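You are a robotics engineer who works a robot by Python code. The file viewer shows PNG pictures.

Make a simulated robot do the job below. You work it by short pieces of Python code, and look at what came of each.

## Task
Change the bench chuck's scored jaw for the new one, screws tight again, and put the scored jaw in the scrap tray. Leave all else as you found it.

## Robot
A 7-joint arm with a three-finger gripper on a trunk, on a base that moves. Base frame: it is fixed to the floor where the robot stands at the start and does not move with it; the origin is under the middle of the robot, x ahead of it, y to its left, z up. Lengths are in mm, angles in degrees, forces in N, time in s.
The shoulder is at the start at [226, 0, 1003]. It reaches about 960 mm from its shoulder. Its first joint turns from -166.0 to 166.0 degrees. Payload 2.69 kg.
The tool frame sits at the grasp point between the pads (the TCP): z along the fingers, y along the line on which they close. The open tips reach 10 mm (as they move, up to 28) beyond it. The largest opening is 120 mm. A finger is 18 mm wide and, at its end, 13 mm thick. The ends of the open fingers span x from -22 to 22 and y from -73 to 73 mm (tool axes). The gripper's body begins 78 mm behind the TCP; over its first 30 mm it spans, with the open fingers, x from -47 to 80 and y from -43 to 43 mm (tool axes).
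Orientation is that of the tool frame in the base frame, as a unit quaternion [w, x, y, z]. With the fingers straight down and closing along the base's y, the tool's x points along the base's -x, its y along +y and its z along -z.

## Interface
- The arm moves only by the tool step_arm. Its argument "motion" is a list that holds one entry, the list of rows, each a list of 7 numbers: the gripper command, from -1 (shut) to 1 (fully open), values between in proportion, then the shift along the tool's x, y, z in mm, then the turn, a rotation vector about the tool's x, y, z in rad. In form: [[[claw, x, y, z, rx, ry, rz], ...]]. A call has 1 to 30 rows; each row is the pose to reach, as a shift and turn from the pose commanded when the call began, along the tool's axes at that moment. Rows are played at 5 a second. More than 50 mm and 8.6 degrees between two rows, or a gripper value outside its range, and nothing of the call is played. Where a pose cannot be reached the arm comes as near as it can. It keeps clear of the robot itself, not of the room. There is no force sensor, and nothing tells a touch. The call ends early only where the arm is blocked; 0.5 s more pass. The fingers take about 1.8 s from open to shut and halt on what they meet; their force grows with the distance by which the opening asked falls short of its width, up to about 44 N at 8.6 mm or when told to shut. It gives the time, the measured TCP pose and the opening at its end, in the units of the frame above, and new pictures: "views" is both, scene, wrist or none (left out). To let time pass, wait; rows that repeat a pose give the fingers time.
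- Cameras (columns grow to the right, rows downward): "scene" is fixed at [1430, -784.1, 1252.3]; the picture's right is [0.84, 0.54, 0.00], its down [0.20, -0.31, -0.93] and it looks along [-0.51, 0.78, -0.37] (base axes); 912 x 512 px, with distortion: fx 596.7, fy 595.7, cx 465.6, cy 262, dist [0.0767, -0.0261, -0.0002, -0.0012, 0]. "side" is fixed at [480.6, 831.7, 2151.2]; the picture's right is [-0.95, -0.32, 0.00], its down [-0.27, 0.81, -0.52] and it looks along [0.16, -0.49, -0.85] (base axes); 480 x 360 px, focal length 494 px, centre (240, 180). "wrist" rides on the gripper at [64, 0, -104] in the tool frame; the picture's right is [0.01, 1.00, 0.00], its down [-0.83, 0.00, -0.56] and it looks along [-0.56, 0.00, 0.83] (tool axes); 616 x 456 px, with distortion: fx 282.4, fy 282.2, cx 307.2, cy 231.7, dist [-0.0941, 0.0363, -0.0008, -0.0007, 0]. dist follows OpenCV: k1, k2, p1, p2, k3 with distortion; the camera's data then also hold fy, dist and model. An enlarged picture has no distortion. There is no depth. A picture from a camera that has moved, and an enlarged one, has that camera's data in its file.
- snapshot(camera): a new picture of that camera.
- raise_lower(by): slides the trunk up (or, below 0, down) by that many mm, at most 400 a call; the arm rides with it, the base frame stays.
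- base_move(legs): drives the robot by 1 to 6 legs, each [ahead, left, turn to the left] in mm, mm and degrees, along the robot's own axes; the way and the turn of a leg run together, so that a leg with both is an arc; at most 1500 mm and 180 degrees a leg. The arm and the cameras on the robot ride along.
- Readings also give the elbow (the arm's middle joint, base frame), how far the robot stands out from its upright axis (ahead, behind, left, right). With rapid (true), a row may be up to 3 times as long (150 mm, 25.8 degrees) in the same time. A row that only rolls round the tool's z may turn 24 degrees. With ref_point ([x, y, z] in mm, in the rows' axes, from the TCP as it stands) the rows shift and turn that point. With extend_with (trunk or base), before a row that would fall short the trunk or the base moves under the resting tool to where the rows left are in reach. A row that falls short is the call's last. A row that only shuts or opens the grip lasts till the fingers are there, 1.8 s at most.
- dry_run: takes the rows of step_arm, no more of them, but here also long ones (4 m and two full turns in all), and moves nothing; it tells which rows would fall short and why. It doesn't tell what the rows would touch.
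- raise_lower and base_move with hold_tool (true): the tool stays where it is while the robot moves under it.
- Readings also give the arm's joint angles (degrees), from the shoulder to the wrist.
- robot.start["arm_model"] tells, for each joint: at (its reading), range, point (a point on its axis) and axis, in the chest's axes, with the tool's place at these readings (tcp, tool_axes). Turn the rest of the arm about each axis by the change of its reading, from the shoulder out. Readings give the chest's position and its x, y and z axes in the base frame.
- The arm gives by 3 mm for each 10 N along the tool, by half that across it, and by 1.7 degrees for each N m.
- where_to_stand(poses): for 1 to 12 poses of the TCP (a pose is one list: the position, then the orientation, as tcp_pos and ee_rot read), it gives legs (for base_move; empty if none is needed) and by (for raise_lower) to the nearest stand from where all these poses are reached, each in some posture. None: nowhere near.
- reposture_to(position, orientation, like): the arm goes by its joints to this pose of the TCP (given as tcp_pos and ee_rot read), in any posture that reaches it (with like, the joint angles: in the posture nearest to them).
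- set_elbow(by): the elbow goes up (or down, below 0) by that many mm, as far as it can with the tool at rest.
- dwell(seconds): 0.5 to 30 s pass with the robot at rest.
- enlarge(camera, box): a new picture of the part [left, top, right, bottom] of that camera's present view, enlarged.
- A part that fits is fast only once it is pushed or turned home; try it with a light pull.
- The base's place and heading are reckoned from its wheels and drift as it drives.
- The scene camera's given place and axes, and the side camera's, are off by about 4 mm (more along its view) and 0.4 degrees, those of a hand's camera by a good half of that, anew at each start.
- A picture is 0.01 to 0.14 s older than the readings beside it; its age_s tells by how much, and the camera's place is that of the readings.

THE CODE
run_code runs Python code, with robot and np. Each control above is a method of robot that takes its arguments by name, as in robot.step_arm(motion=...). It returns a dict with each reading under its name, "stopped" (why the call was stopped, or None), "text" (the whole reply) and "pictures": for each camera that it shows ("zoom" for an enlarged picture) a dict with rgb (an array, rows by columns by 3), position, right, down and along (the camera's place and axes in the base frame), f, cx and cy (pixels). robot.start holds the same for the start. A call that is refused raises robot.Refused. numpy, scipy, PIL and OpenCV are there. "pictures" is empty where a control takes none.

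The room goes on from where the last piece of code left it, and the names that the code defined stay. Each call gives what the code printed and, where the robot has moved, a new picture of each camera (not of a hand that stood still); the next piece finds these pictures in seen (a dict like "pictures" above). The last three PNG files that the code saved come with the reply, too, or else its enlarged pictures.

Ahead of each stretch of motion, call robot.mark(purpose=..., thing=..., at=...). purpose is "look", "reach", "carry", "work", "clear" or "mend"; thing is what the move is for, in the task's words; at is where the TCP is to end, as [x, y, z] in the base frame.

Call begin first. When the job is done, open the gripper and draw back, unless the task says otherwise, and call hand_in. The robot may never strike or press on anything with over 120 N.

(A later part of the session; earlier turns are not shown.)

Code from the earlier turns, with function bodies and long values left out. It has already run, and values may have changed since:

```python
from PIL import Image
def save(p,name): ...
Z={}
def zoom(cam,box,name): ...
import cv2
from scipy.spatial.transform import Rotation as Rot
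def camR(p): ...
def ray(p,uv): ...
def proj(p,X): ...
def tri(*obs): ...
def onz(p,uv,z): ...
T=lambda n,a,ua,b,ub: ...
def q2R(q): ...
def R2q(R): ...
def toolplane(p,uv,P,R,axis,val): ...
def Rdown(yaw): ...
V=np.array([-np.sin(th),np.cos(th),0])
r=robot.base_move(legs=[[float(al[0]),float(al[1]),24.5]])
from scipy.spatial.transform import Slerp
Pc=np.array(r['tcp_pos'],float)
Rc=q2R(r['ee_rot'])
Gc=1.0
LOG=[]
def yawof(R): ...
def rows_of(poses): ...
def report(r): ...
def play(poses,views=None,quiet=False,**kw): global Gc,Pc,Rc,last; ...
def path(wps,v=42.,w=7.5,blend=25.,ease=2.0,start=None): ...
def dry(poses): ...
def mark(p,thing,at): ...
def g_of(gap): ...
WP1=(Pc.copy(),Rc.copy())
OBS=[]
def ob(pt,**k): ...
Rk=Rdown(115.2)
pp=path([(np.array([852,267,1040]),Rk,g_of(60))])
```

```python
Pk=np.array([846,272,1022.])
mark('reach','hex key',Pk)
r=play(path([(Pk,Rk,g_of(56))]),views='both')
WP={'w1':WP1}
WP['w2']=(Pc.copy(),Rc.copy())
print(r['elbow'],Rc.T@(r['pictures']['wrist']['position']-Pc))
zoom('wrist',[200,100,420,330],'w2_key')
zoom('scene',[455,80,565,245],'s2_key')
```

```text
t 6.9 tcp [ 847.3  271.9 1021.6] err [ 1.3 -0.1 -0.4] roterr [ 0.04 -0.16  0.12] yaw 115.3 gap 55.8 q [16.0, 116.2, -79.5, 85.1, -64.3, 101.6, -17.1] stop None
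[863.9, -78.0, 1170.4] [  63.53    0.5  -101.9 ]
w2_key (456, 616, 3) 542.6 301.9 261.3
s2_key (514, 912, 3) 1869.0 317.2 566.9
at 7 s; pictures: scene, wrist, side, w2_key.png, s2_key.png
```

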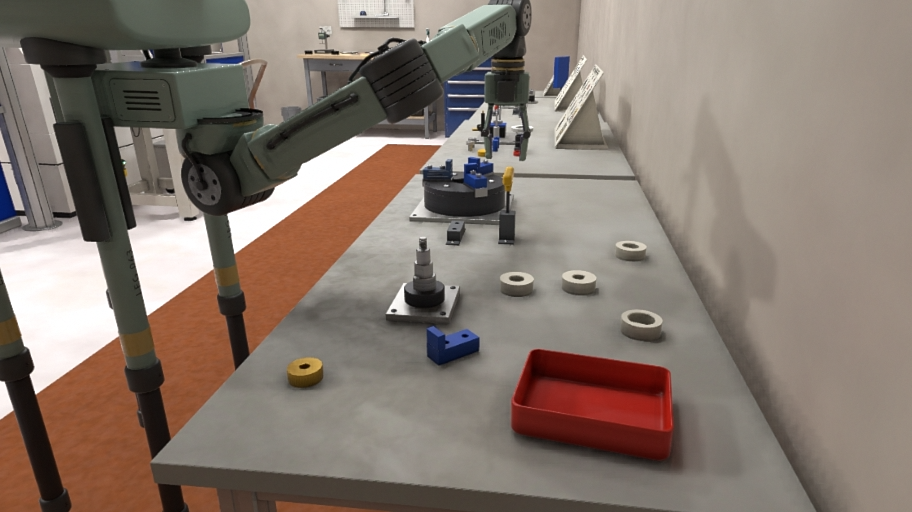

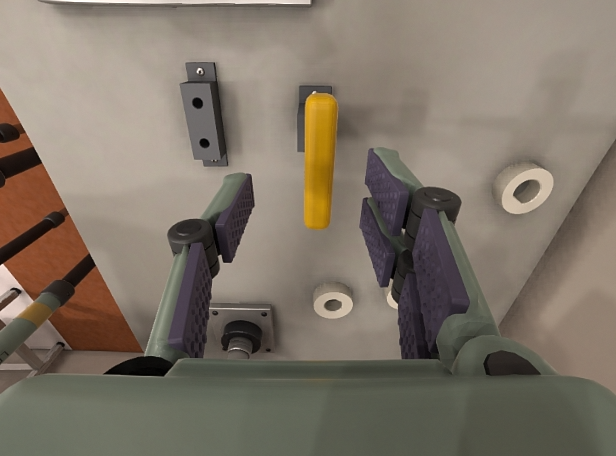

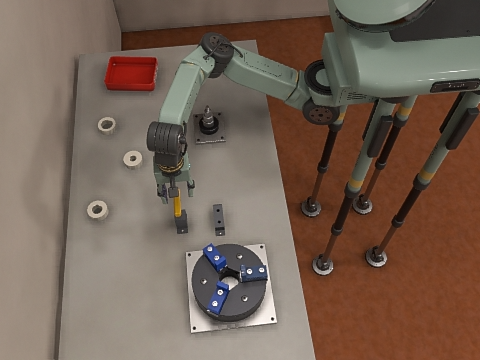

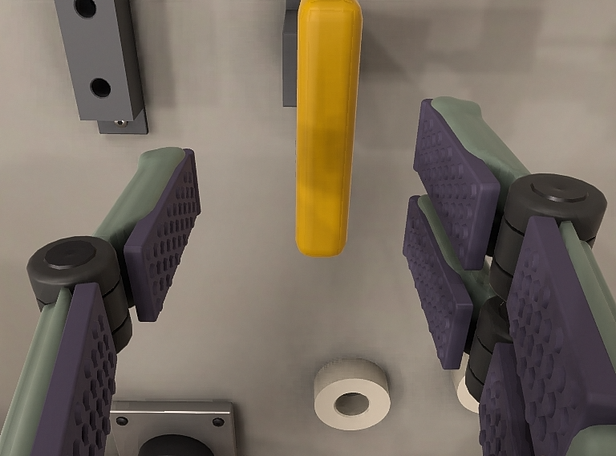

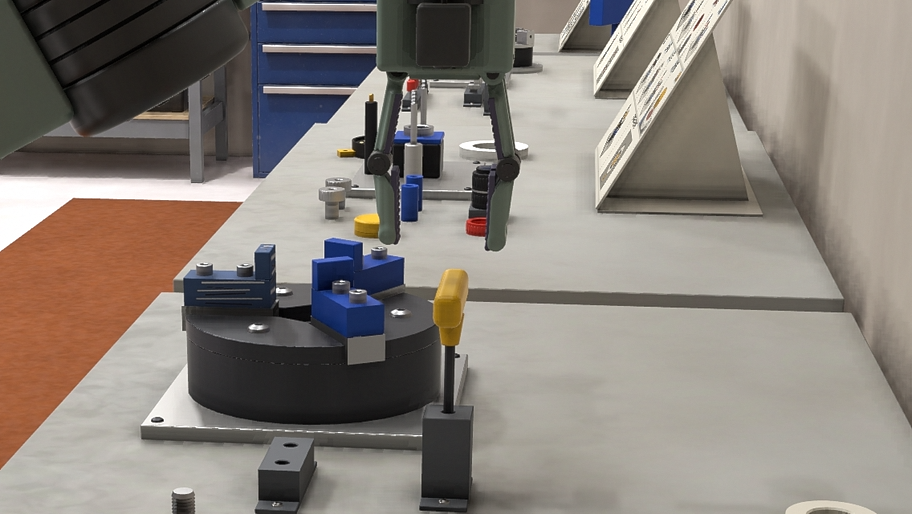

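```python
zoom('wrist',[160,50,260,175],'w2_rack')
zoom('wrist',[270,78,370,238],'w2_handle')
zoom('wrist',[195,290,295,365],'w2_arb')
```

```text
w2_rack (456, 616, 3) 961.1 651.8 649.7
w2_handle (456, 616, 3) 781.5 270.9 437.9
w2_arb (456, 616, 3) 1622.0 675.8 -336.8
at 7 s; pictures: w2_rack.png, w2_handle.png, w2_arb.png
```

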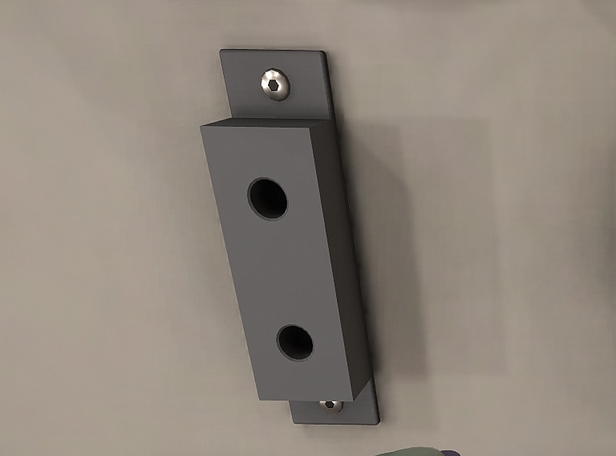

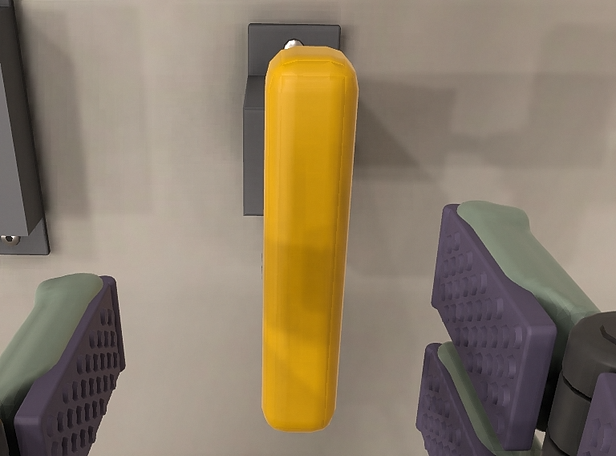

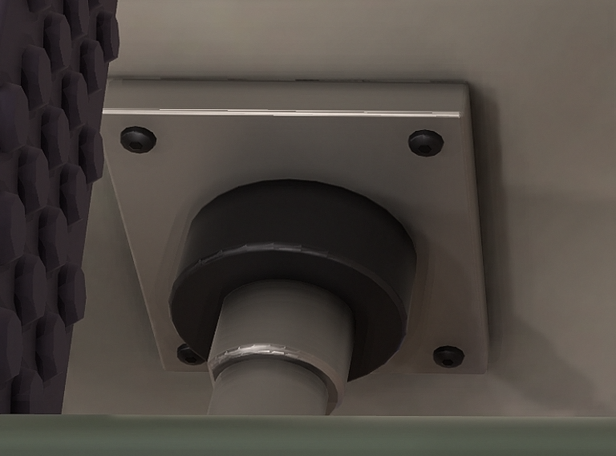

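```python
zoom('scene',[478,132,540,215],'s2_hand')
zoom('side',[150,165,210,240],'d2_hand')
zoom('scene',[490,188,526,218],'s2_shaft')
```

```text
s2_hand (514, 912, 3) 3704.9 186.6 805.7
d2_hand (360, 480, 3) 2373.8 528.0 72.0
s2_shaft (514, 912, 3) 9438.2 -214.0 1190.6
at 7 s; pictures: s2_hand.png, d2_hand.png, s2_shaft.png
```

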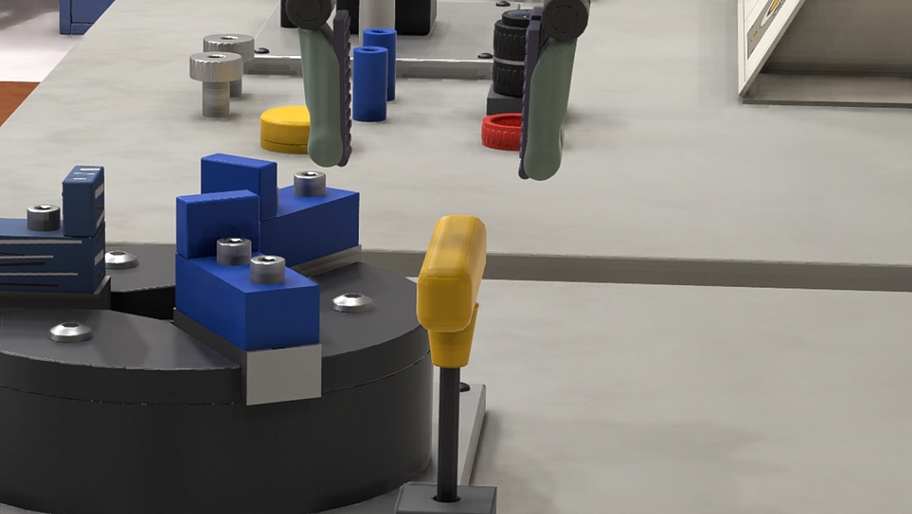

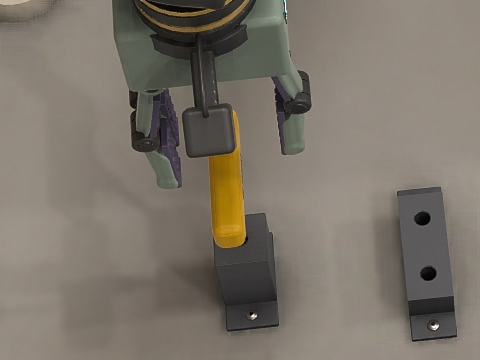

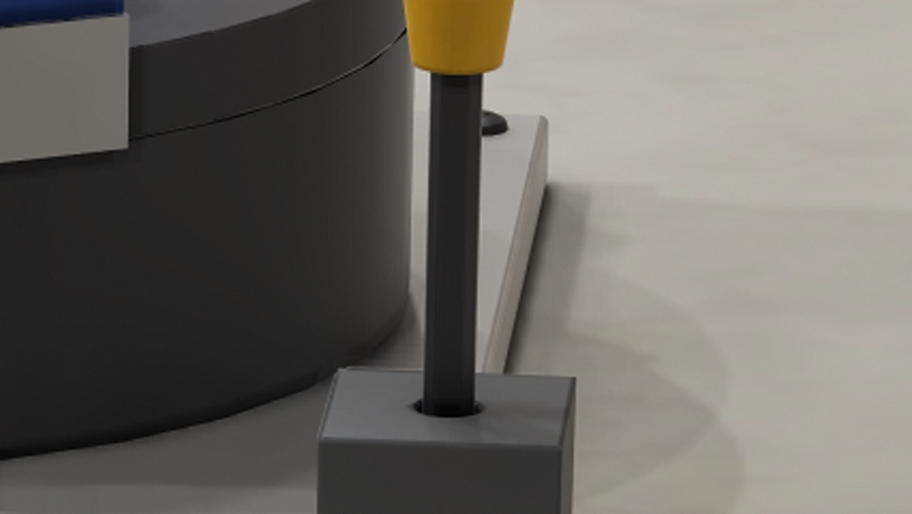

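```python
from scipy.optimize import least_squares
ob('rack1',w2_rack=(295,342.5));ob('rack2',w2_rack=(267.5,198.5))
ob('rack_s',w2_rack=(274,85),d_rack=(242,283))
ob('rack_ca',w2_rack=(260,401),s_rack=(290,248),d_rack=(186,65)) if False else None
ob('rack_c1',w2_rack=(260,401),s_rack=(181,243),d_rack=(257,58))
ob('rack_c2',w2_rack=(353,400),s_rack=(290,248),d_rack=(186,64))
ob('rack_c3',w2_rack=(309,127),s_rack=(329,160.5),d_rack=(198,242))
ob('rack_c4',w2_rack=(200.5,125.5),s_rack=(224,157),d_rack=(276,235))
ob('arb_d',w2_arb=(137,142.5));ob('arb_c',w2_arb=(426,146));ob('arb_b',w2_arb=(449,359))
WST={'w1':(WP['w1'][0],WP['w1'][1]),'w2':WP['w2']}
Rm0=camR(dict(right=[0.004,1,0],down=[-0.8312,0.003,-0.556],along=[-0.556,0.002,0.8312]));pm0=np.array([63.6,0,-103.3])
TOBS=[] # tool-borne points: (point, picture, uv, stop)
def rv(w): return Rot.from_rotvec(np.radians(w)).as_matrix()
def mkcam(p,pos,R):
    q=dict(p);q['position']=pos;q['right'],q['down'],q['along']=R;return q
CEN=np.array([750,100,0.])
def fixcam(p,x,kind):
    a=x[3:9] if kind=='s' else x[9:15]
    Rg=rv([0,0,x[2]]);pos=Rg@(p['position']+a[:3]-CEN)+CEN+np.array([x[0],x[1],0])
    return mkcam(p,pos,camR(p)@rv(a[3:]).T@Rg.T)
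def toolpose(st,x,stops):
    P,R=WST[st]
    if st in stops:
        i=21+6*stops.index(st);return P+x[i:i+3],rv(x[i+3:i+6])@R
    return P,R
def wcam(p,x,P,R): return mkcam(p,P+R@(pm0+x[15:18]),Rm0@rv(x[18:21]).T@R.T)
def pin(p,X):
    c=np.array([p['right'],p['down'],p['along']])@(X-p['position']);return np.array([p['f']*c[0]/c[2]+p['cx'],p['f']*c[1]/c[2]+p['cy']])
XB=np.zeros(21);STOPS=[];PTS={};TP={}
def cam(n,x=None,stops=None):
    x=XB if x is None else x;stops=STOPS if stops is None else stops
    if n[0]=='w': return wcam(Z[n],x,*toolpose(n.split('_')[0],x,stops))
    return fixcam(Z[n],x,n[0])
def BA(verbose=True):
    global XB,STOPS,PTS,TP
    names=sorted(p for p in set(o[0] for o in OBS) if sum(o[0]==p for o in OBS)>1)
    tn=sorted(set(o[0] for o in TOBS))
    stops=sorted(set(o[1].split('_')[0] for o in OBS if o[1][0]=='w')|set(o[3] for o in TOBS))
    X0=[tri(*[(cam(n),uv) for p,n,uv in OBS if p==q])[0] for q in names]+[TP.get(q,np.array([0,0,100.])) for q in tn]
    nc=21+6*len(stops)
    sig=np.r_[10,10,1,[4,4,4,.3,.3,.3]*2,[2,2,2,.25,.25,.25],[.5,.5,.5,.1,.1,.1]*len(stops)]
    ol=[o for o in OBS if o[0] in names]
    def res(x):
        C={n:cam(n,x,stops) for n in set(o[1] for o in ol)|set(o[1] for o in TOBS)};X=x[nc:].reshape(-1,3)
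        e=[(pin(C[n],X[names.index(p)])-uv) for p,n,uv in ol]
        for p,n,uv,st in TOBS:
            P,R=toolpose(st,x,stops);e.append(pin(C[n],P+R@X[len(names)+tn.index(p)])-uv)
        return np.r_[np.ravel(e)/0.8,x[:nc]/sig]
    s=least_squares(res,np.r_[XB[:21],np.zeros(nc-21),np.ravel(X0)],loss='soft_l1',f_scale=2,x_scale='jac',max_nfev=30)
    XB=s.x[:nc];STOPS=stops;X=s.x[nc:].reshape(-1,3);PTS=dict(zip(names,X));TP.update(zip(tn,X[len(names):]))
    e=s.fun[:2*(len(ol)+len(TOBS))].reshape(-1,2)*.8
    if verbose:
        print('rms px',e.std(),'base',XB[:3],'scene',XB[3:9],'side',XB[9:15],'wrist',XB[15:21])
        for i,st in enumerate(stops): print(' ',st,XB[21+6*i:27+6*i])
        for o,ee in zip(ol+TOBS,e):
            if np.abs(ee).max()>2: print('  big',o,ee)
BA()
for k in PTS: print(k,PTS[k])
def T2(**k): return tri(*[(cam(n),uv) for n,uv in k.items()])
print('hole',T2(s_rack=(685,91),c=(149,202)) if False else '')
Z['d_c']=Z['c'];Z['s_a']=Z['a']
print('handle ends',T2(s2_hand=(444,277),d_key=(216,50),w2_handle=(299,426)),T2(s2_hand=(463,217),d_key=(227,198),w2_handle=(311,60)))
for uv in [(264,100),(263,400),(357,100),(336,400),(311,47),(299,432)]: print(uv,toolplane(cam('w2_handle'),uv,Pc,Rc,2,1022-963))
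for uv in [(457,74),(449,408)]:
    o,d=ray(cam('s2_shaft'),uv);t=(np.array([848,272,0])-o)@V/(d@V);print(o+t*d,Rc.T@(o+t*d-Pc))
```

```text
rms px 0.5664451286600815 base [ 3.48  0.36 -0.52] scene [-0.44  0.55 -1.63 -0.02  0.08 -0.05] side [ 0.99 -0.49  3.7   0.38  0.24  0.06] wrist [-1.32  0.19  0.44  0.12 -0.15 -0.01]
  w1 [ 0.01  0.06  0.28 -0.03 -0.05 -0.02]
  w2 [-0.02 -0.06 -0.31  0.02 -0.02  0.02]
  big ('rack_c2', 'd_rack', (186, 64)) [-4.61  0.78]
arb_a [ 879.84 -142.33  832.77]
arb_b [ 950.87 -109.64  832.73]
arb_c [910.08 -20.57 832.68]
arb_d [839.05 -53.36 832.47]
arb_top [894.94 -81.26 936.81]
button [649.98 346.48 894.6 ]
new_c1 [1045.86 -158.16  841.08]
new_c1b [1046.19 -158.5   819.28]
new_c2 [1018.13 -146.79  840.72]
new_c2b [1018.05 -146.77  819.23]
new_c3b [ 992.41 -209.73  818.98]
new_h_in [1014.46 -194.7   840.99]
new_h_out [1026.49 -165.26  840.96]
old_c1 [571.47 359.02 917.72]
old_c2 [559.48 385.64 917.5 ]
rack1 [760.89 210.28 844.3 ]
rack2 [744.94 244.91 844.21]
rack_c1 [755.65 188.97 844.39]
rack_c2 [780.68 200.66 844.26]
rack_c3 [750.85 266.3  844.26]
rack_c4 [725.35 254.6  843.95]
rack_s [734.65 267.64 823.68]
scr_in [606.99 391.87 925.69]
scr_out [577.86 378.42 925.73]
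hole 
handle ends (array([869.86, 237.77, 964.49]), array([0.45, 0.71, 0.62])) (array([836.18, 310.23, 966.08]), array([0.7, 1.1, 0.9]))
(264, 100) [32.18 -1.39 59.  ]
(263, 400) [-35.39  -1.67  59.  ]
(357, 100) [32.26 16.55 59.  ]
(336, 400) [-35.3   15.94  59.  ]
(311, 47) [41.44  7.37 59.  ]
(299, 432) [-44.6    7.24  59.  ]
[852.79 274.18 923.82] [-0.92  7.07 98.18]
[852.86 274.22 878.08] [ -0.92   7.15 143.92]
at 7 s; pictures: none, as the robot has not moved
```

```python
OBS=[o for o in OBS if not(o[0]=='rack_c2' and o[1]=='d_rack')]
Rk=Rdown(114.85);Pkey=np.array([852.9,274.1,960.])
mark('reach','hex key',Pkey)
pp=path([(Pkey+[0,0,35],Rk,g_of(46)),(Pkey,Rk,g_of(36))],v=22)
r=play(pp+[(Pkey,Rk,-1.)],views='both')
WST['w3']=(Pc.copy(),Rc.copy())
print(Rc.T@(r['pictures']['wrist']['position']-Pc))
zoom('scene',[478,135,540,220],'s3_hand')
zoom('wrist',[210,90,410,380],'w3_hand')
```

```text
t 9.4 tcp [853.1 274.5 959.2] err [ 0.2  0.4 -0.8] roterr [-0.12 -0.19 -0.04] yaw 114.8 gap 17.3 q [16.9, 111.9, -83.3, 89.8, -68.1, 96.4, -15.5] stop None
[  64.83   -0.06 -102.9 ]
s3_hand (514, 912, 3) 3616.1 193.1 768.1
w3_hand (456, 616, 3) 428.2 303.2 221.9
at 9 s; pictures: scene, wrist, side, s3_hand.png, w3_hand.png
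```

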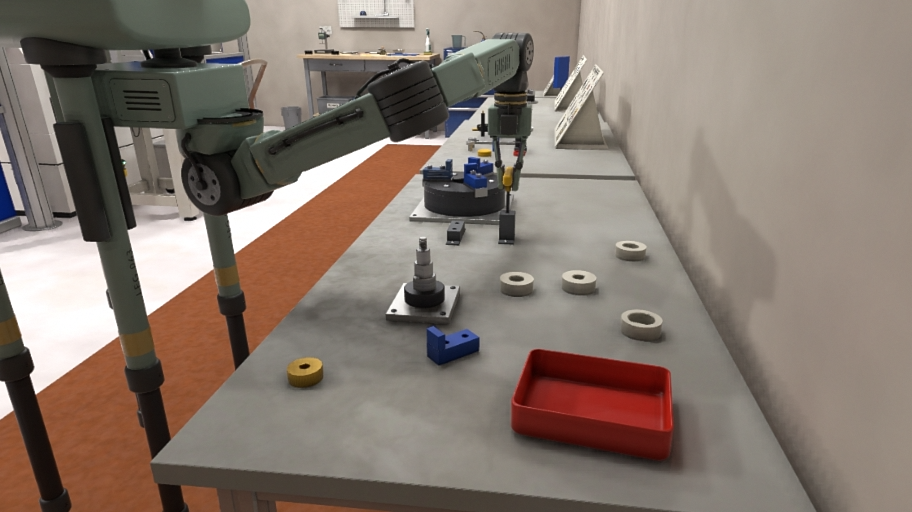

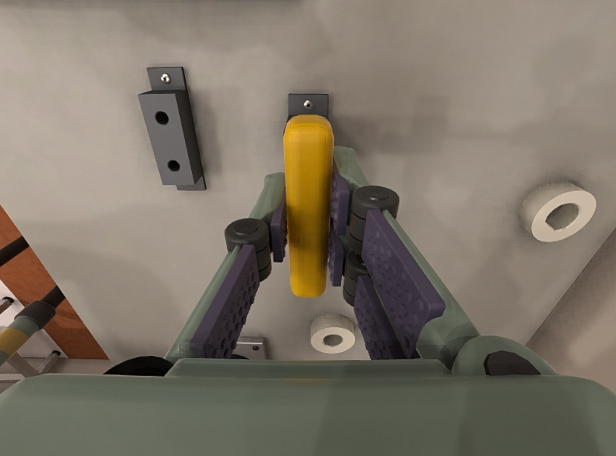

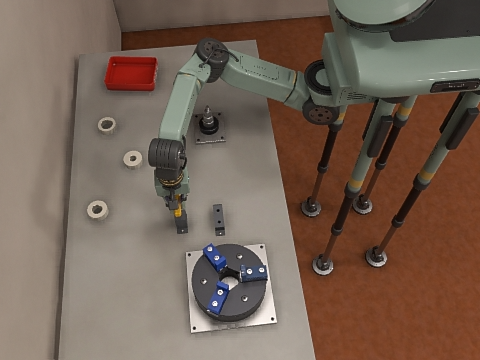

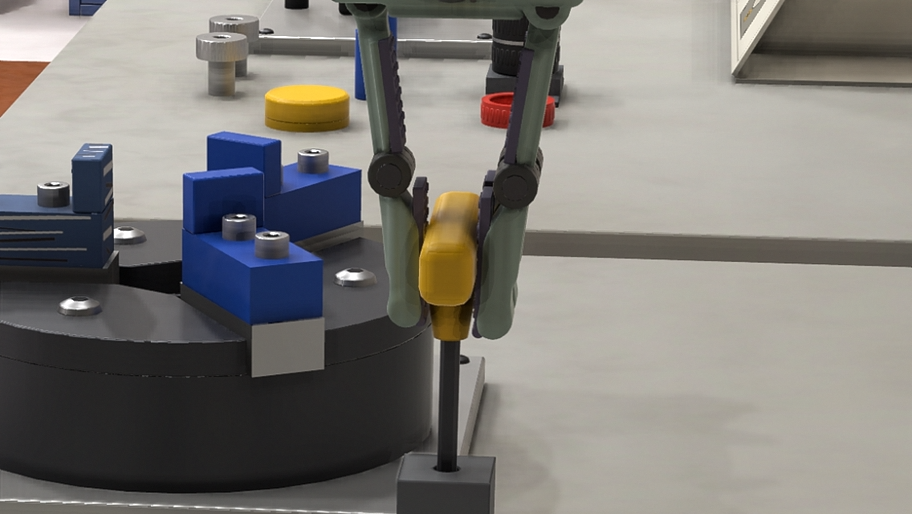

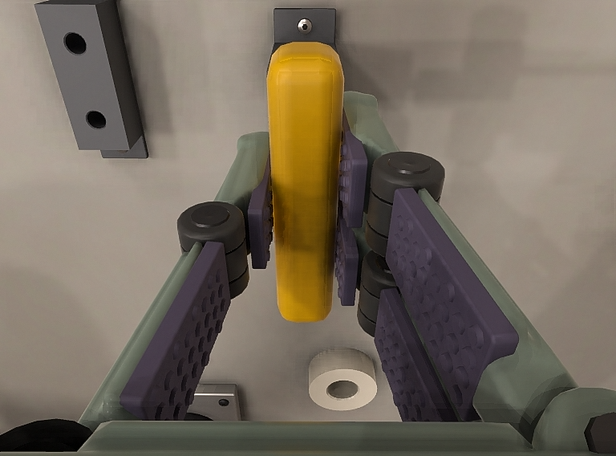

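```python
zoom('wrist',[125,55,225,205],'w3_rack')
def rectify(n,C,half=10,px=20,z=None):
    # top view: picture right = +x, up = +y
    c=cam(n);N=int(2*half*px);g=(np.arange(N)+.5)/px-half
    X=np.stack([C[0]+g[None,:]+0*g[:,None],C[1]-g[:,None]+0*g[None,:],np.full((N,N),C[2])],-1)
    cc=(X-c['position'])@np.array([c['right'],c['down'],c['along']]).T
    u=c['f']*cc[...,0]/cc[...,2]+c['cx'];v=c['f']*cc[...,1]/cc[...,2]+c['cy']
    return cv2.remap(np.asarray(c['rgb']),u.astype(np.float32),v.astype(np.float32),cv2.INTER_CUBIC)
zoom('side',[240,255,280,285],'d3_scr')
im=np.hstack([rectify('d3_scr',PTS['scr_out']),rectify('d3_scr',PTS['scr_in'])]);Image.fromarray(im).save('rect.png')
zoom('scene',[494,188,522,216],'s3_shaft')
im=np.asarray(Z['s3_shaft']['rgb']).astype(float)
print(im[150:350,420:490].mean((0,2)).round())
Image.fromarray(np.clip(im[:,300:600]*3,0,255).astype(np.uint8)).save('sh.png')
```

```text
w3_rack (456, 616, 3) 805.7 700.4 532.2
d3_scr (360, 480, 3) 5934.6 0.0 -900.0
s3_shaft (514, 912, 3) 9438.2 -214.0 1206.7
[146. 148. 148. 149. 148. 139. 125. 102.  81.  60.  47.  41.  40.  41.  41.  40.  39.  39.  37.  36.  36.  35.  35.  35.  35.  35.  34.  34.  35.
  35.  35.  34.  34.  35.  35.  35.  35.  35.  35.  35.  35.  35.  35.  36.  37.  38.  39.  41.  41.  42.  42.  42.  42.  41.  43.  46.  57.  72.
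  92. 113. 131. 147. 155. 158. 156. 156. 156. 156. 156. 156.]
at 9 s; pictures: rect.png, s3_shaft.png, sh.png
```

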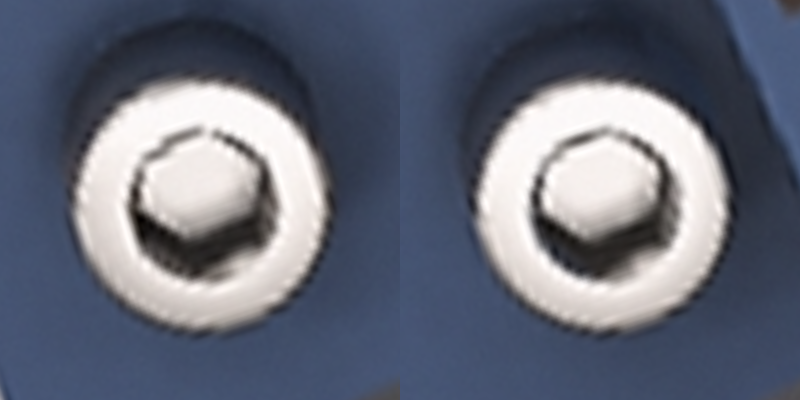

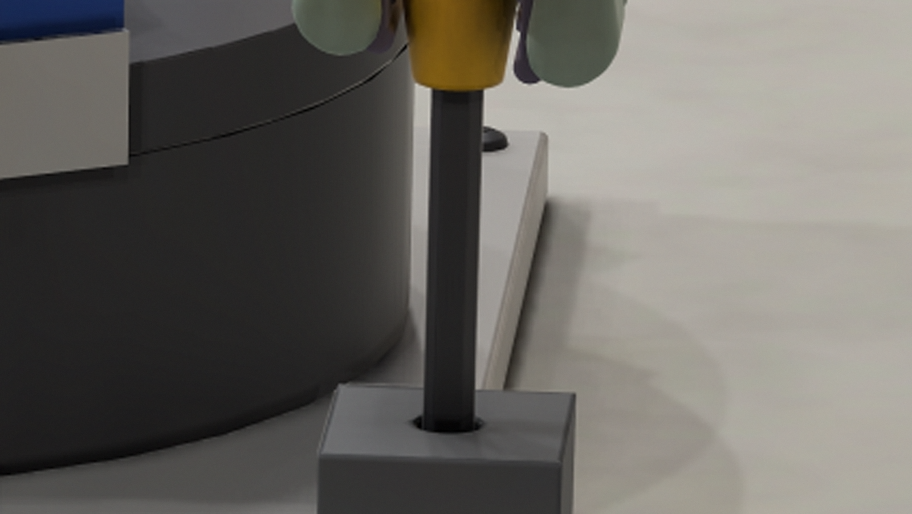

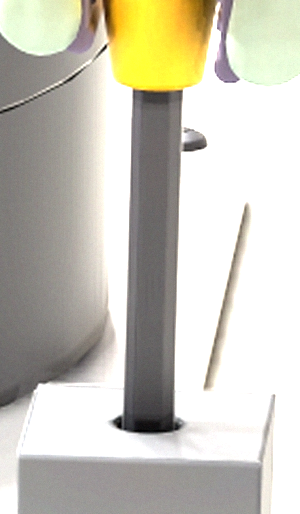

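```python
So=PTS['scr_out'].copy();Si=PTS['scr_in'].copy()
Ph=np.array([So[0],So[1],1090.])
pp=path([(Pkey+[0,0,75],Rk,-1,25),(Pkey+[-20,8,142],Rk,-1,35),(Ph+[50,-15,12],Rdown(90),-1),(Ph,Rdown(85),-1,25)],blend=35)
print(len(pp));dry(pp)
mark('carry','hex key',Ph)
r=play(pp,views='both')
WST['w4']=(Pc.copy(),Rc.copy())
print(Rc.T@(r['pictures']['wrist']['position']-Pc))
zoom('scene',[395,105,475,190],'s4_tip')
zoom('side',[235,240,285,290],'d4_tip')
```

```text
15
every row is in reach
t 12.8 tcp [ 577.8  379.6 1088. ] err [-0.06  1.18 -2.  ] roterr [ 0.24 -0.09 -0.03] yaw 85.0 gap 17.3 q [-21.1, 121.3, -79.1, 71.8, -62.4, 108.1, 39.6] stop None
[  65.23    0.05 -103.1 ]
s4_tip (514, 912, 3) 3630.1 641.4 951.4
d4_tip (360, 480, 3) 3560.7 96.0 -432.0
at 13 s; pictures: scene, wrist, side, s4_tip.png, d4_tip.png
```

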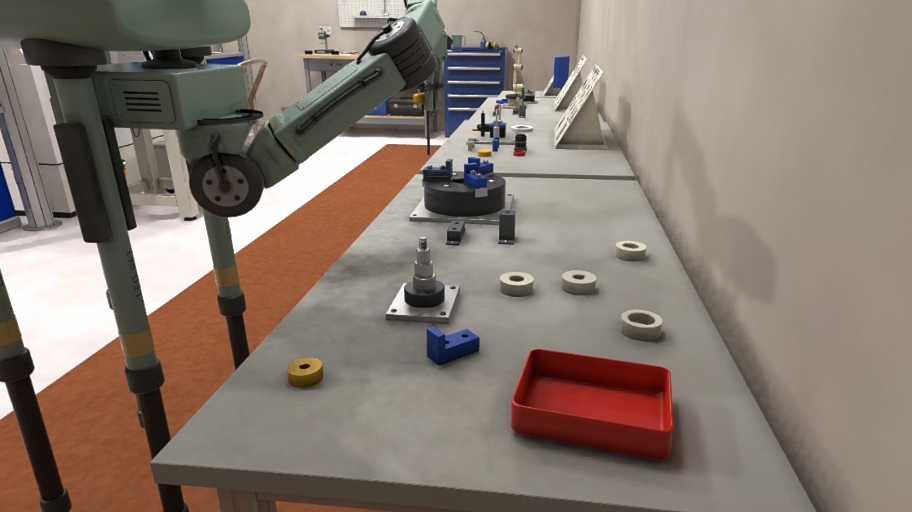

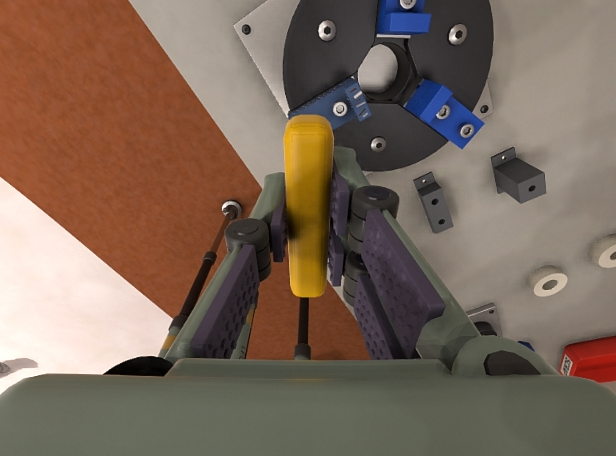

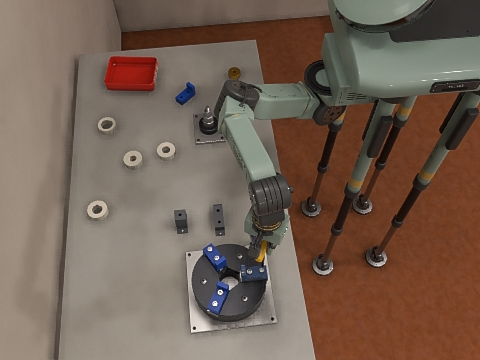

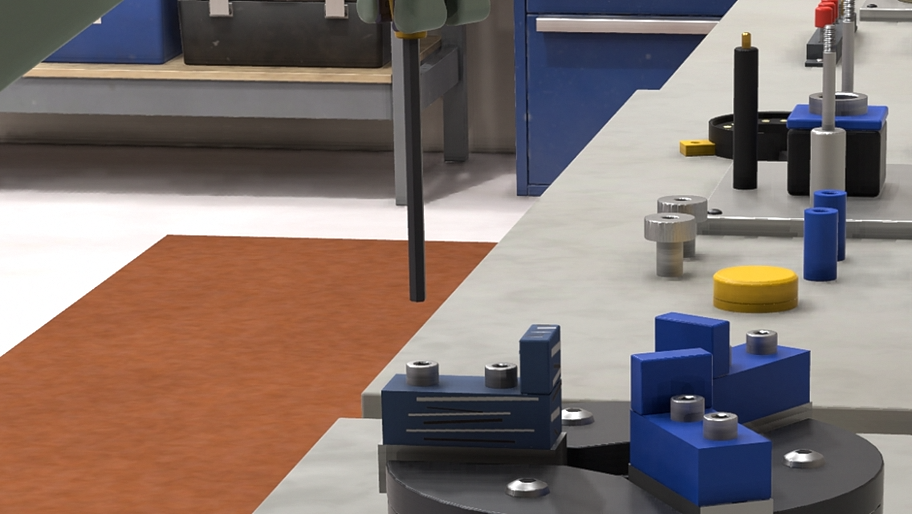

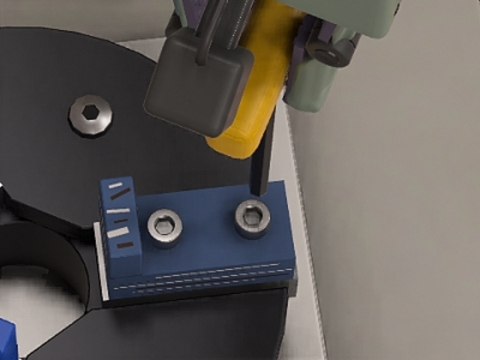

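```python
zoom('wrist',[315,75,400,160],'w4_jaw')
zoom('scene',[412,142,462,178],'s4_t')
zoom('side',[244,259,276,283],'d4_t')
```

```text
w4_jaw (456, 616, 3) 1427.9 44.9 820.5
s4_t (514, 912, 3) 8541.3 863.9 1715.7
d4_t (360, 480, 3) 7418.2 -60.0 -1185.0
at 13 s; pictures: w4_jaw.png, s4_t.png, d4_t.png
```

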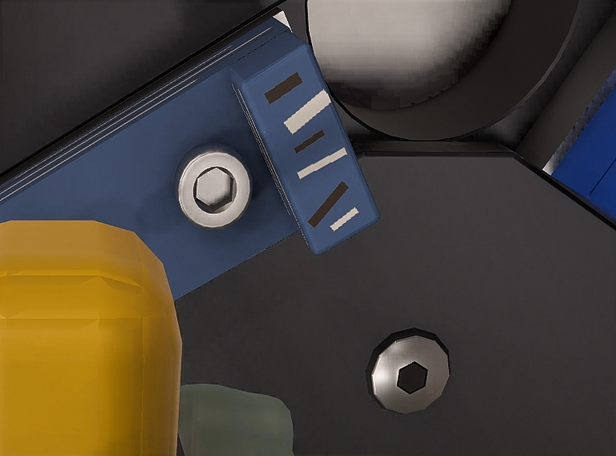

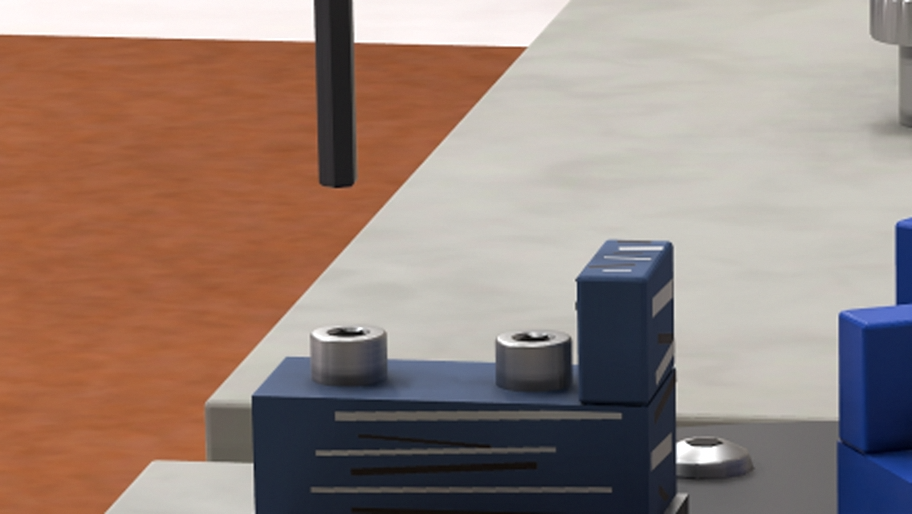

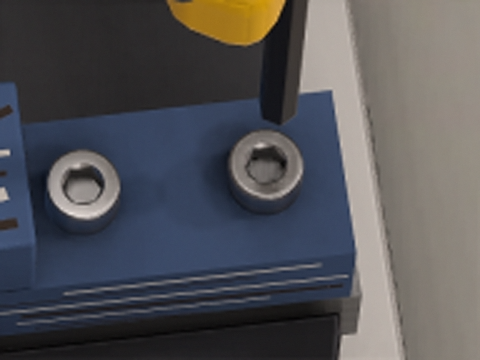

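```python
zoom('wrist',[400,140,560,240],'w4_rack')
zoom('wrist',[400,15,500,155],'w4_j2')
Image.fromarray(np.asarray(Z['w3_rack']['rgb'])).save('w3_rack.png')
```

```text
w4_rack (456, 616, 3) 993.6 -330.3 383.0
w4_j2 (456, 616, 3) 843.9 -140.0 688.6
at 13 s; pictures: w4_rack.png, w4_j2.png, w3_rack.png
```

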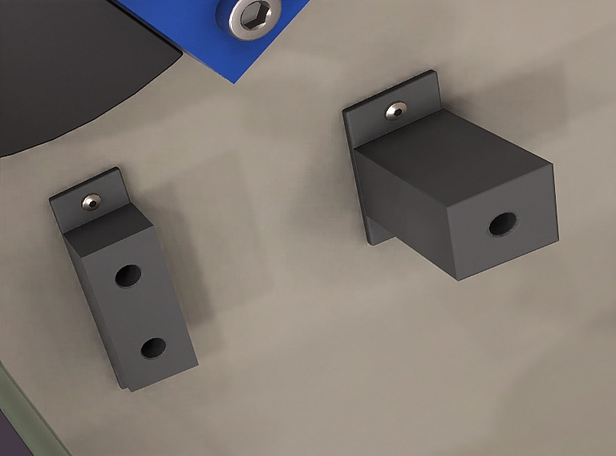

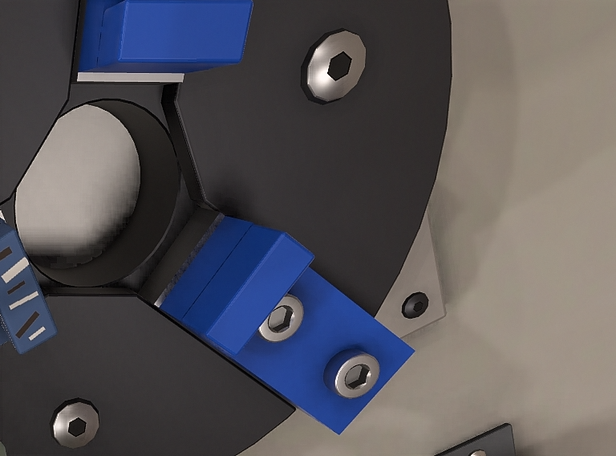

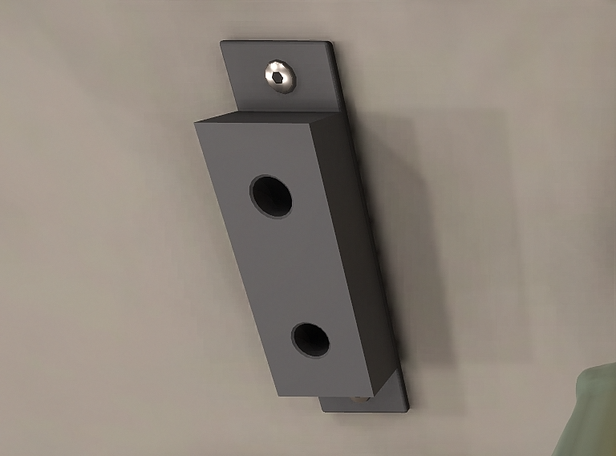

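```python
ob('scr_out',s4_t=(348.5,333),d4_t=(266.5,163.5))
ob('scr_in',s4_t=(533.5,338),d4_t=(83,184),w4_jaw=(214.5,190))
ob('button',w4_jaw=(413,378),w4_j2=(77,426))
ob('old_c1',s4_t=(251.5,394),d4_t=(333,90));ob('old_c2',s4_t=(287,357))
ob('rack1',w4_rack=(153,348),w3_rack=(310.5,339.5));ob('rack2',w4_rack=(128,275.5),w3_rack=(271,196))
ob('rack_s',w4_rack=(92,204),w3_rack=(278,77))
ob('rack_c1',w4_rack=(133,391),w3_rack=(279,397));ob('rack_c2',w4_rack=(198.5,365),w3_rack=(372.5,397))
ob('rack_c3',w4_rack=(154,224),w3_rack=(309,124));ob('rack_c4',w4_rack=(80,257),w3_rack=(194,123))
ob('hold',w4_rack=(502.5,224),s2_shaft=(448.5,407))
ob('j2_out',w4_j2=(358,377),s_jaw=(781.5,267),w4_rack=(255,16))
TOBS+= [('tip','s4_t',(337,183),'w4'),('tip','d4_t',(279,107),'w4'),('neck','s4_tip',(410.5,36),'w4'),('neck','s3_shaft',(457.5,83),'w3')]
TP['tip']=np.array([0,0,137.]);TP['neck']=np.array([0,0,36.])
BA()
for k in ['scr_out','scr_in','rack1','rack2','hold','new_h_in','new_h_out']: print(k,PTS[k])
print(TP)
tip=T2(s4_t=(337,183),d4_t=(279,107));sc=T2(s4_t=(348.5,333),d4_t=(266.5,163.5));print(tip,sc,tip[0]-sc[0])
im=np.hstack([rectify('w4_jaw',PTS['scr_in']),rectify('d4_t',PTS['scr_out'])]);Image.fromarray(im).save('rect.png')
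```

```text
rms px 0.4488913066526691 base [ 4.24  0.04 -0.5 ] scene [-0.31  0.26 -2.    0.    0.19 -0.04] side [ 0.98 -0.25  1.02  0.29  0.24  0.07] wrist [-1.94  0.48 -0.22  0.3  -0.06 -0.01]
  w1 [-0.03  0.04  0.39 -0.   -0.04 -0.04]
  w2 [ 0.38 -0.25 -0.16 -0.02 -0.06  0.07]
  w3 [-0.19  0.2   0.02  0.01  0.02 -0.01]
  w4 [-0.15  0.   -0.22  0.07  0.05 -0.02]
  big ('old_c2', 'd_jaw', (339, 206)) [ 2.06 -0.44]
scr_out [578.32 377.43 927.4 ]
scr_in [607.38 390.88 927.37]
rack1 [761.08 209.66 845.58]
rack2 [745.15 244.25 845.56]
hold [853.14 273.22 879.5 ]
new_h_in [1014.76 -195.21  841.86]
new_h_out [1026.81 -165.79  841.7 ]
{'tip': array([ -2.04,  -0.02, 136.68]), 'neck': array([-2.33,  0.14, 33.66])}
(array([577.38, 376.56, 953.1 ]), array([0.01, 0.01])) (array([578.34, 377.36, 927.36]), array([0.04, 0.04])) [-0.96 -0.81 25.74]
at 13 s; pictures: rect.png
```

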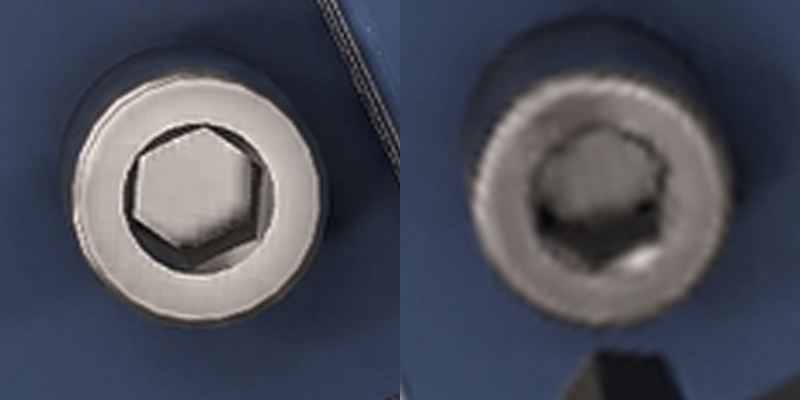

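```python
KT=np.array([-1.6,0,136.8])
def keypose(tip,yaw,g=-1.):
    R=Rdown(yaw);return (np.array(tip)-R@KT,R,g)
def tipnow(): return Pc+Rc@KT
So=PTS['scr_out'].copy();Si=PTS['scr_in'].copy()
tg=keypose(So+[0,0,3.5],-5.2)
mark('carry','hex key',tg[0])
r=play(path([tg],w=8.4,ease=1.5))
def look_tip(n,X,hs=(25,18),hd=(16,12)):
    S=fixcam(robot.start['pictures']['scene'],XB,'s');D=fixcam(robot.start['pictures']['side'],XB,'d')
    a=proj(S,X)[0];b=proj(D,X)[0]
    zoom('scene',[round(a[0]-hs[0]),round(a[1]-hs[1]),round(a[0]+hs[0]),round(a[1]+hs[1])],'s%s_t'%n)
    zoom('side',[round(b[0]-hd[0]),round(b[1]-hd[1]),round(b[0]+hd[0]),round(b[1]+hd[1])],'d%s_t'%n)
    WST['w%s'%n]=(Pc.copy(),Rc.copy())
look_tip(5,So)
for n in ['s5_t','d5_t']: print(n,'screw',pin(cam(n),So),'tip',pin(cam(n),tipnow()))
```

```text
t 15.9 tcp [ 580.6  378.3 1067.4] err [ 0.69  1.02 -0.3 ] roterr [ 0.11 -0.01 -0.19] yaw 354.6 gap 17.3 q [-19.6, 120.9, -81.0, 75.0, -61.5, 105.2, 130.3] stop None
s5_t (514, 912, 3) 8541.3 977.8 1643.6
d5_t (360, 480, 3) 7418.2 -90.0 -1170.0
s5_t screw [462.23 260.54] tip [461.72 240.24]
d5_t screw [236.29 178.87] tip [237.1  171.64]
at 16 s; pictures: scene, wrist, side, s5_t.png, d5_t.png
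```

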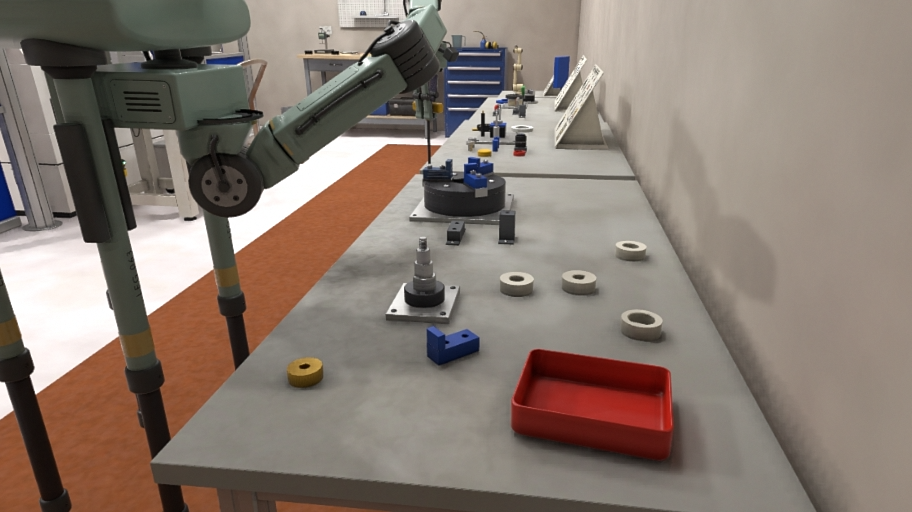

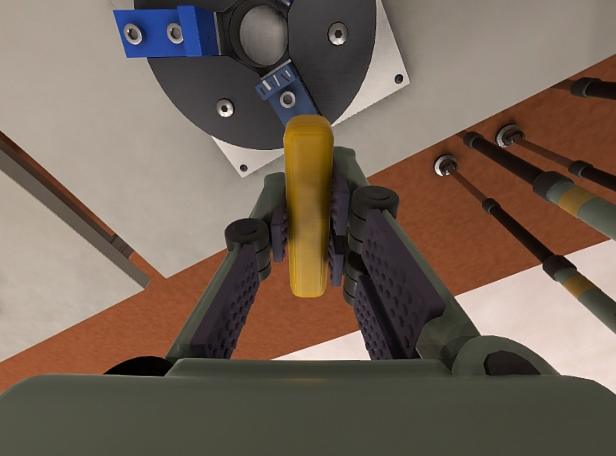

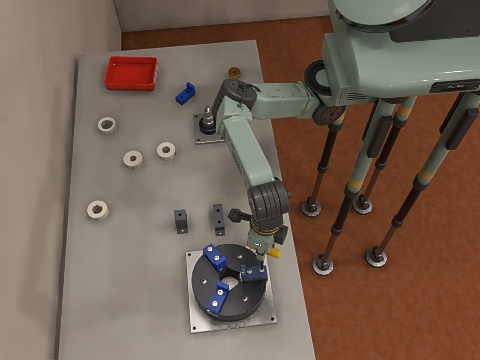

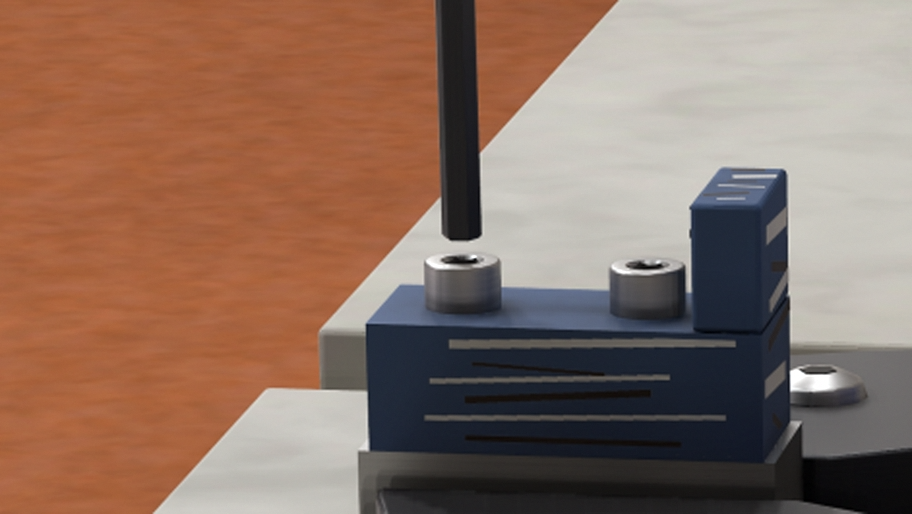

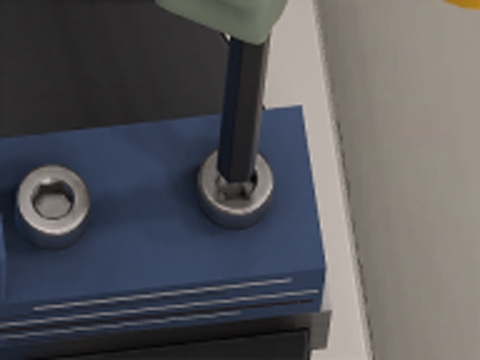

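```python
from PIL import ImageDraw
def circ(C,r,n=36,a0=0): 
    a=np.radians(a0)+np.arange(n+1)*2*np.pi/n;return [np.array(C)+r*np.array([np.cos(t),np.sin(t),0]) for t in a]
def overlay(n,C,polys,half=60,k=4,gain=1.):
    c=cam(n) if isinstance(n,str) else n;u=pin(c,np.array(C));x0,y0=int(u[0])-half,int(u[1])-half
    im=Image.fromarray(np.clip(np.asarray(c['rgb']).astype(float)*gain,0,255).astype(np.uint8)).crop((x0,y0,x0+2*half,y0+2*half)).resize((2*half*k,2*half*k),Image.BICUBIC)
    d=ImageDraw.Draw(im)
    for pl,col in polys:
        d.line([tuple((pin(c,X)-[x0,y0])*k) for X in pl],fill=col,width=1)
    return np.asarray(im)
def show_tip(n,tip,scr,name='ov.png'):
    pol=[(circ(scr,6.5),'lime'),(circ(tip,3.4,6,yawof(Rc)+30),'red')]+[([X,X+[0,0,10]],'red') for X in circ(tip,3.4,6,yawof(Rc)+30)[:6]][:0]
    Image.fromarray(np.hstack([overlay('s%s_t'%n,scr,pol,gain=1.5),overlay('d%s_t'%n,scr,pol,gain=1.8)])).save(name)
tip=T2(s5_t=(461.5,236.5),d5_t=(236,166));print(tip,tip[0]-tipnow(),tip[0]-So)
show_tip(5,tip[0],So)
zoom('wrist',[245,55,325,130],'w5_jaw')
```

```text
(array([578.74, 376.81, 931.71]), array([0., 0.])) [ 0.42 -0.62  0.81] [ 0.42 -0.62  4.31]
w5_jaw (456, 616, 3) 1604.4 438.3 1040.5
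at 16 s; pictures: ov.png, w5_jaw.png
```

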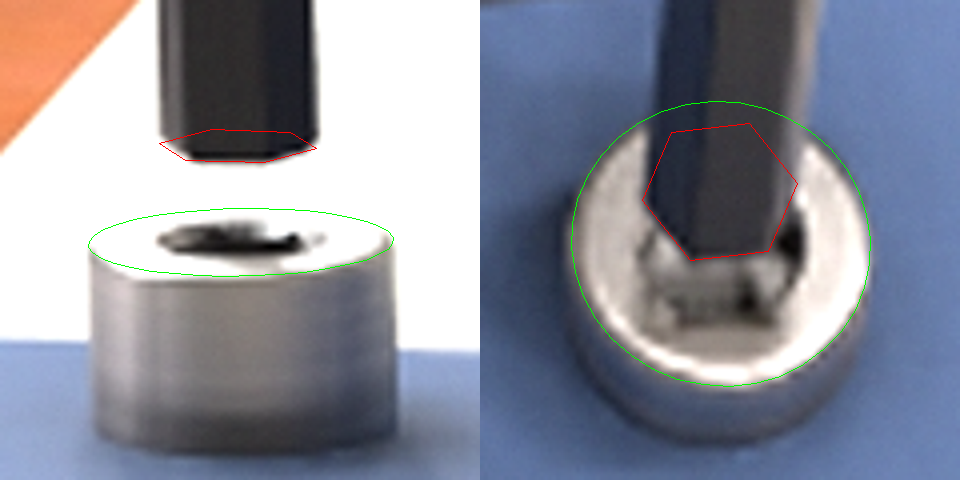

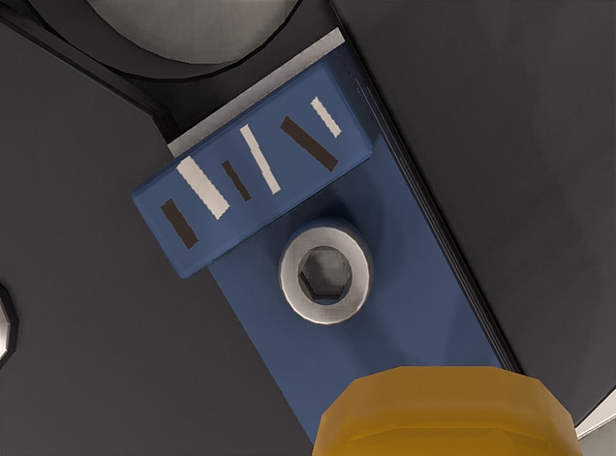

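```python
TOBS+= [('tip','s5_t',(461.5,236.5),'w5'),('tip','d5_t',(236,166),'w5')]
ob('scr_in',w5_jaw=(323.5,275.5))
KT=np.array([-1.1,-0.25,136.3]);CO=np.array([0.1,0.8,0])
tg=keypose(So+CO+[0,0,-4.6],-5.2)
mark('work','outer jaw screw',tg[0])
r=play([keypose(So+CO+[0,0,1.5],-5.2),keypose(So+CO+[0,0,-1.5],-5.2),tg])
look_tip(6,So)
zoom('scene',[405,85,455,180],'s6_k')
for n in ['s6_k']: print(n,'neck',pin(cam(n),Pc+Rc@[-1.1,0,33.66]))
```

```text
t 16.8 tcp [ 579.3  378.3 1058.8] err [-0.19  0.42 -0.3 ] roterr [-0.11  0.01 -0.07] yaw 354.7 gap 17.3 q [-19.4, 120.3, -81.4, 75.8, -61.7, 104.5, 130.4] stop None
s6_t (514, 912, 3) 8541.3 977.8 1643.6
d6_t (360, 480, 3) 7418.2 -90.0 -1170.0
s6_k (514, 912, 3) 3254.5 649.2 960.6
s6_k neck [447.97 211.39]
at 17 s; pictures: scene, wrist, side, s6_t.png, d6_t.png, s6_k.png
```

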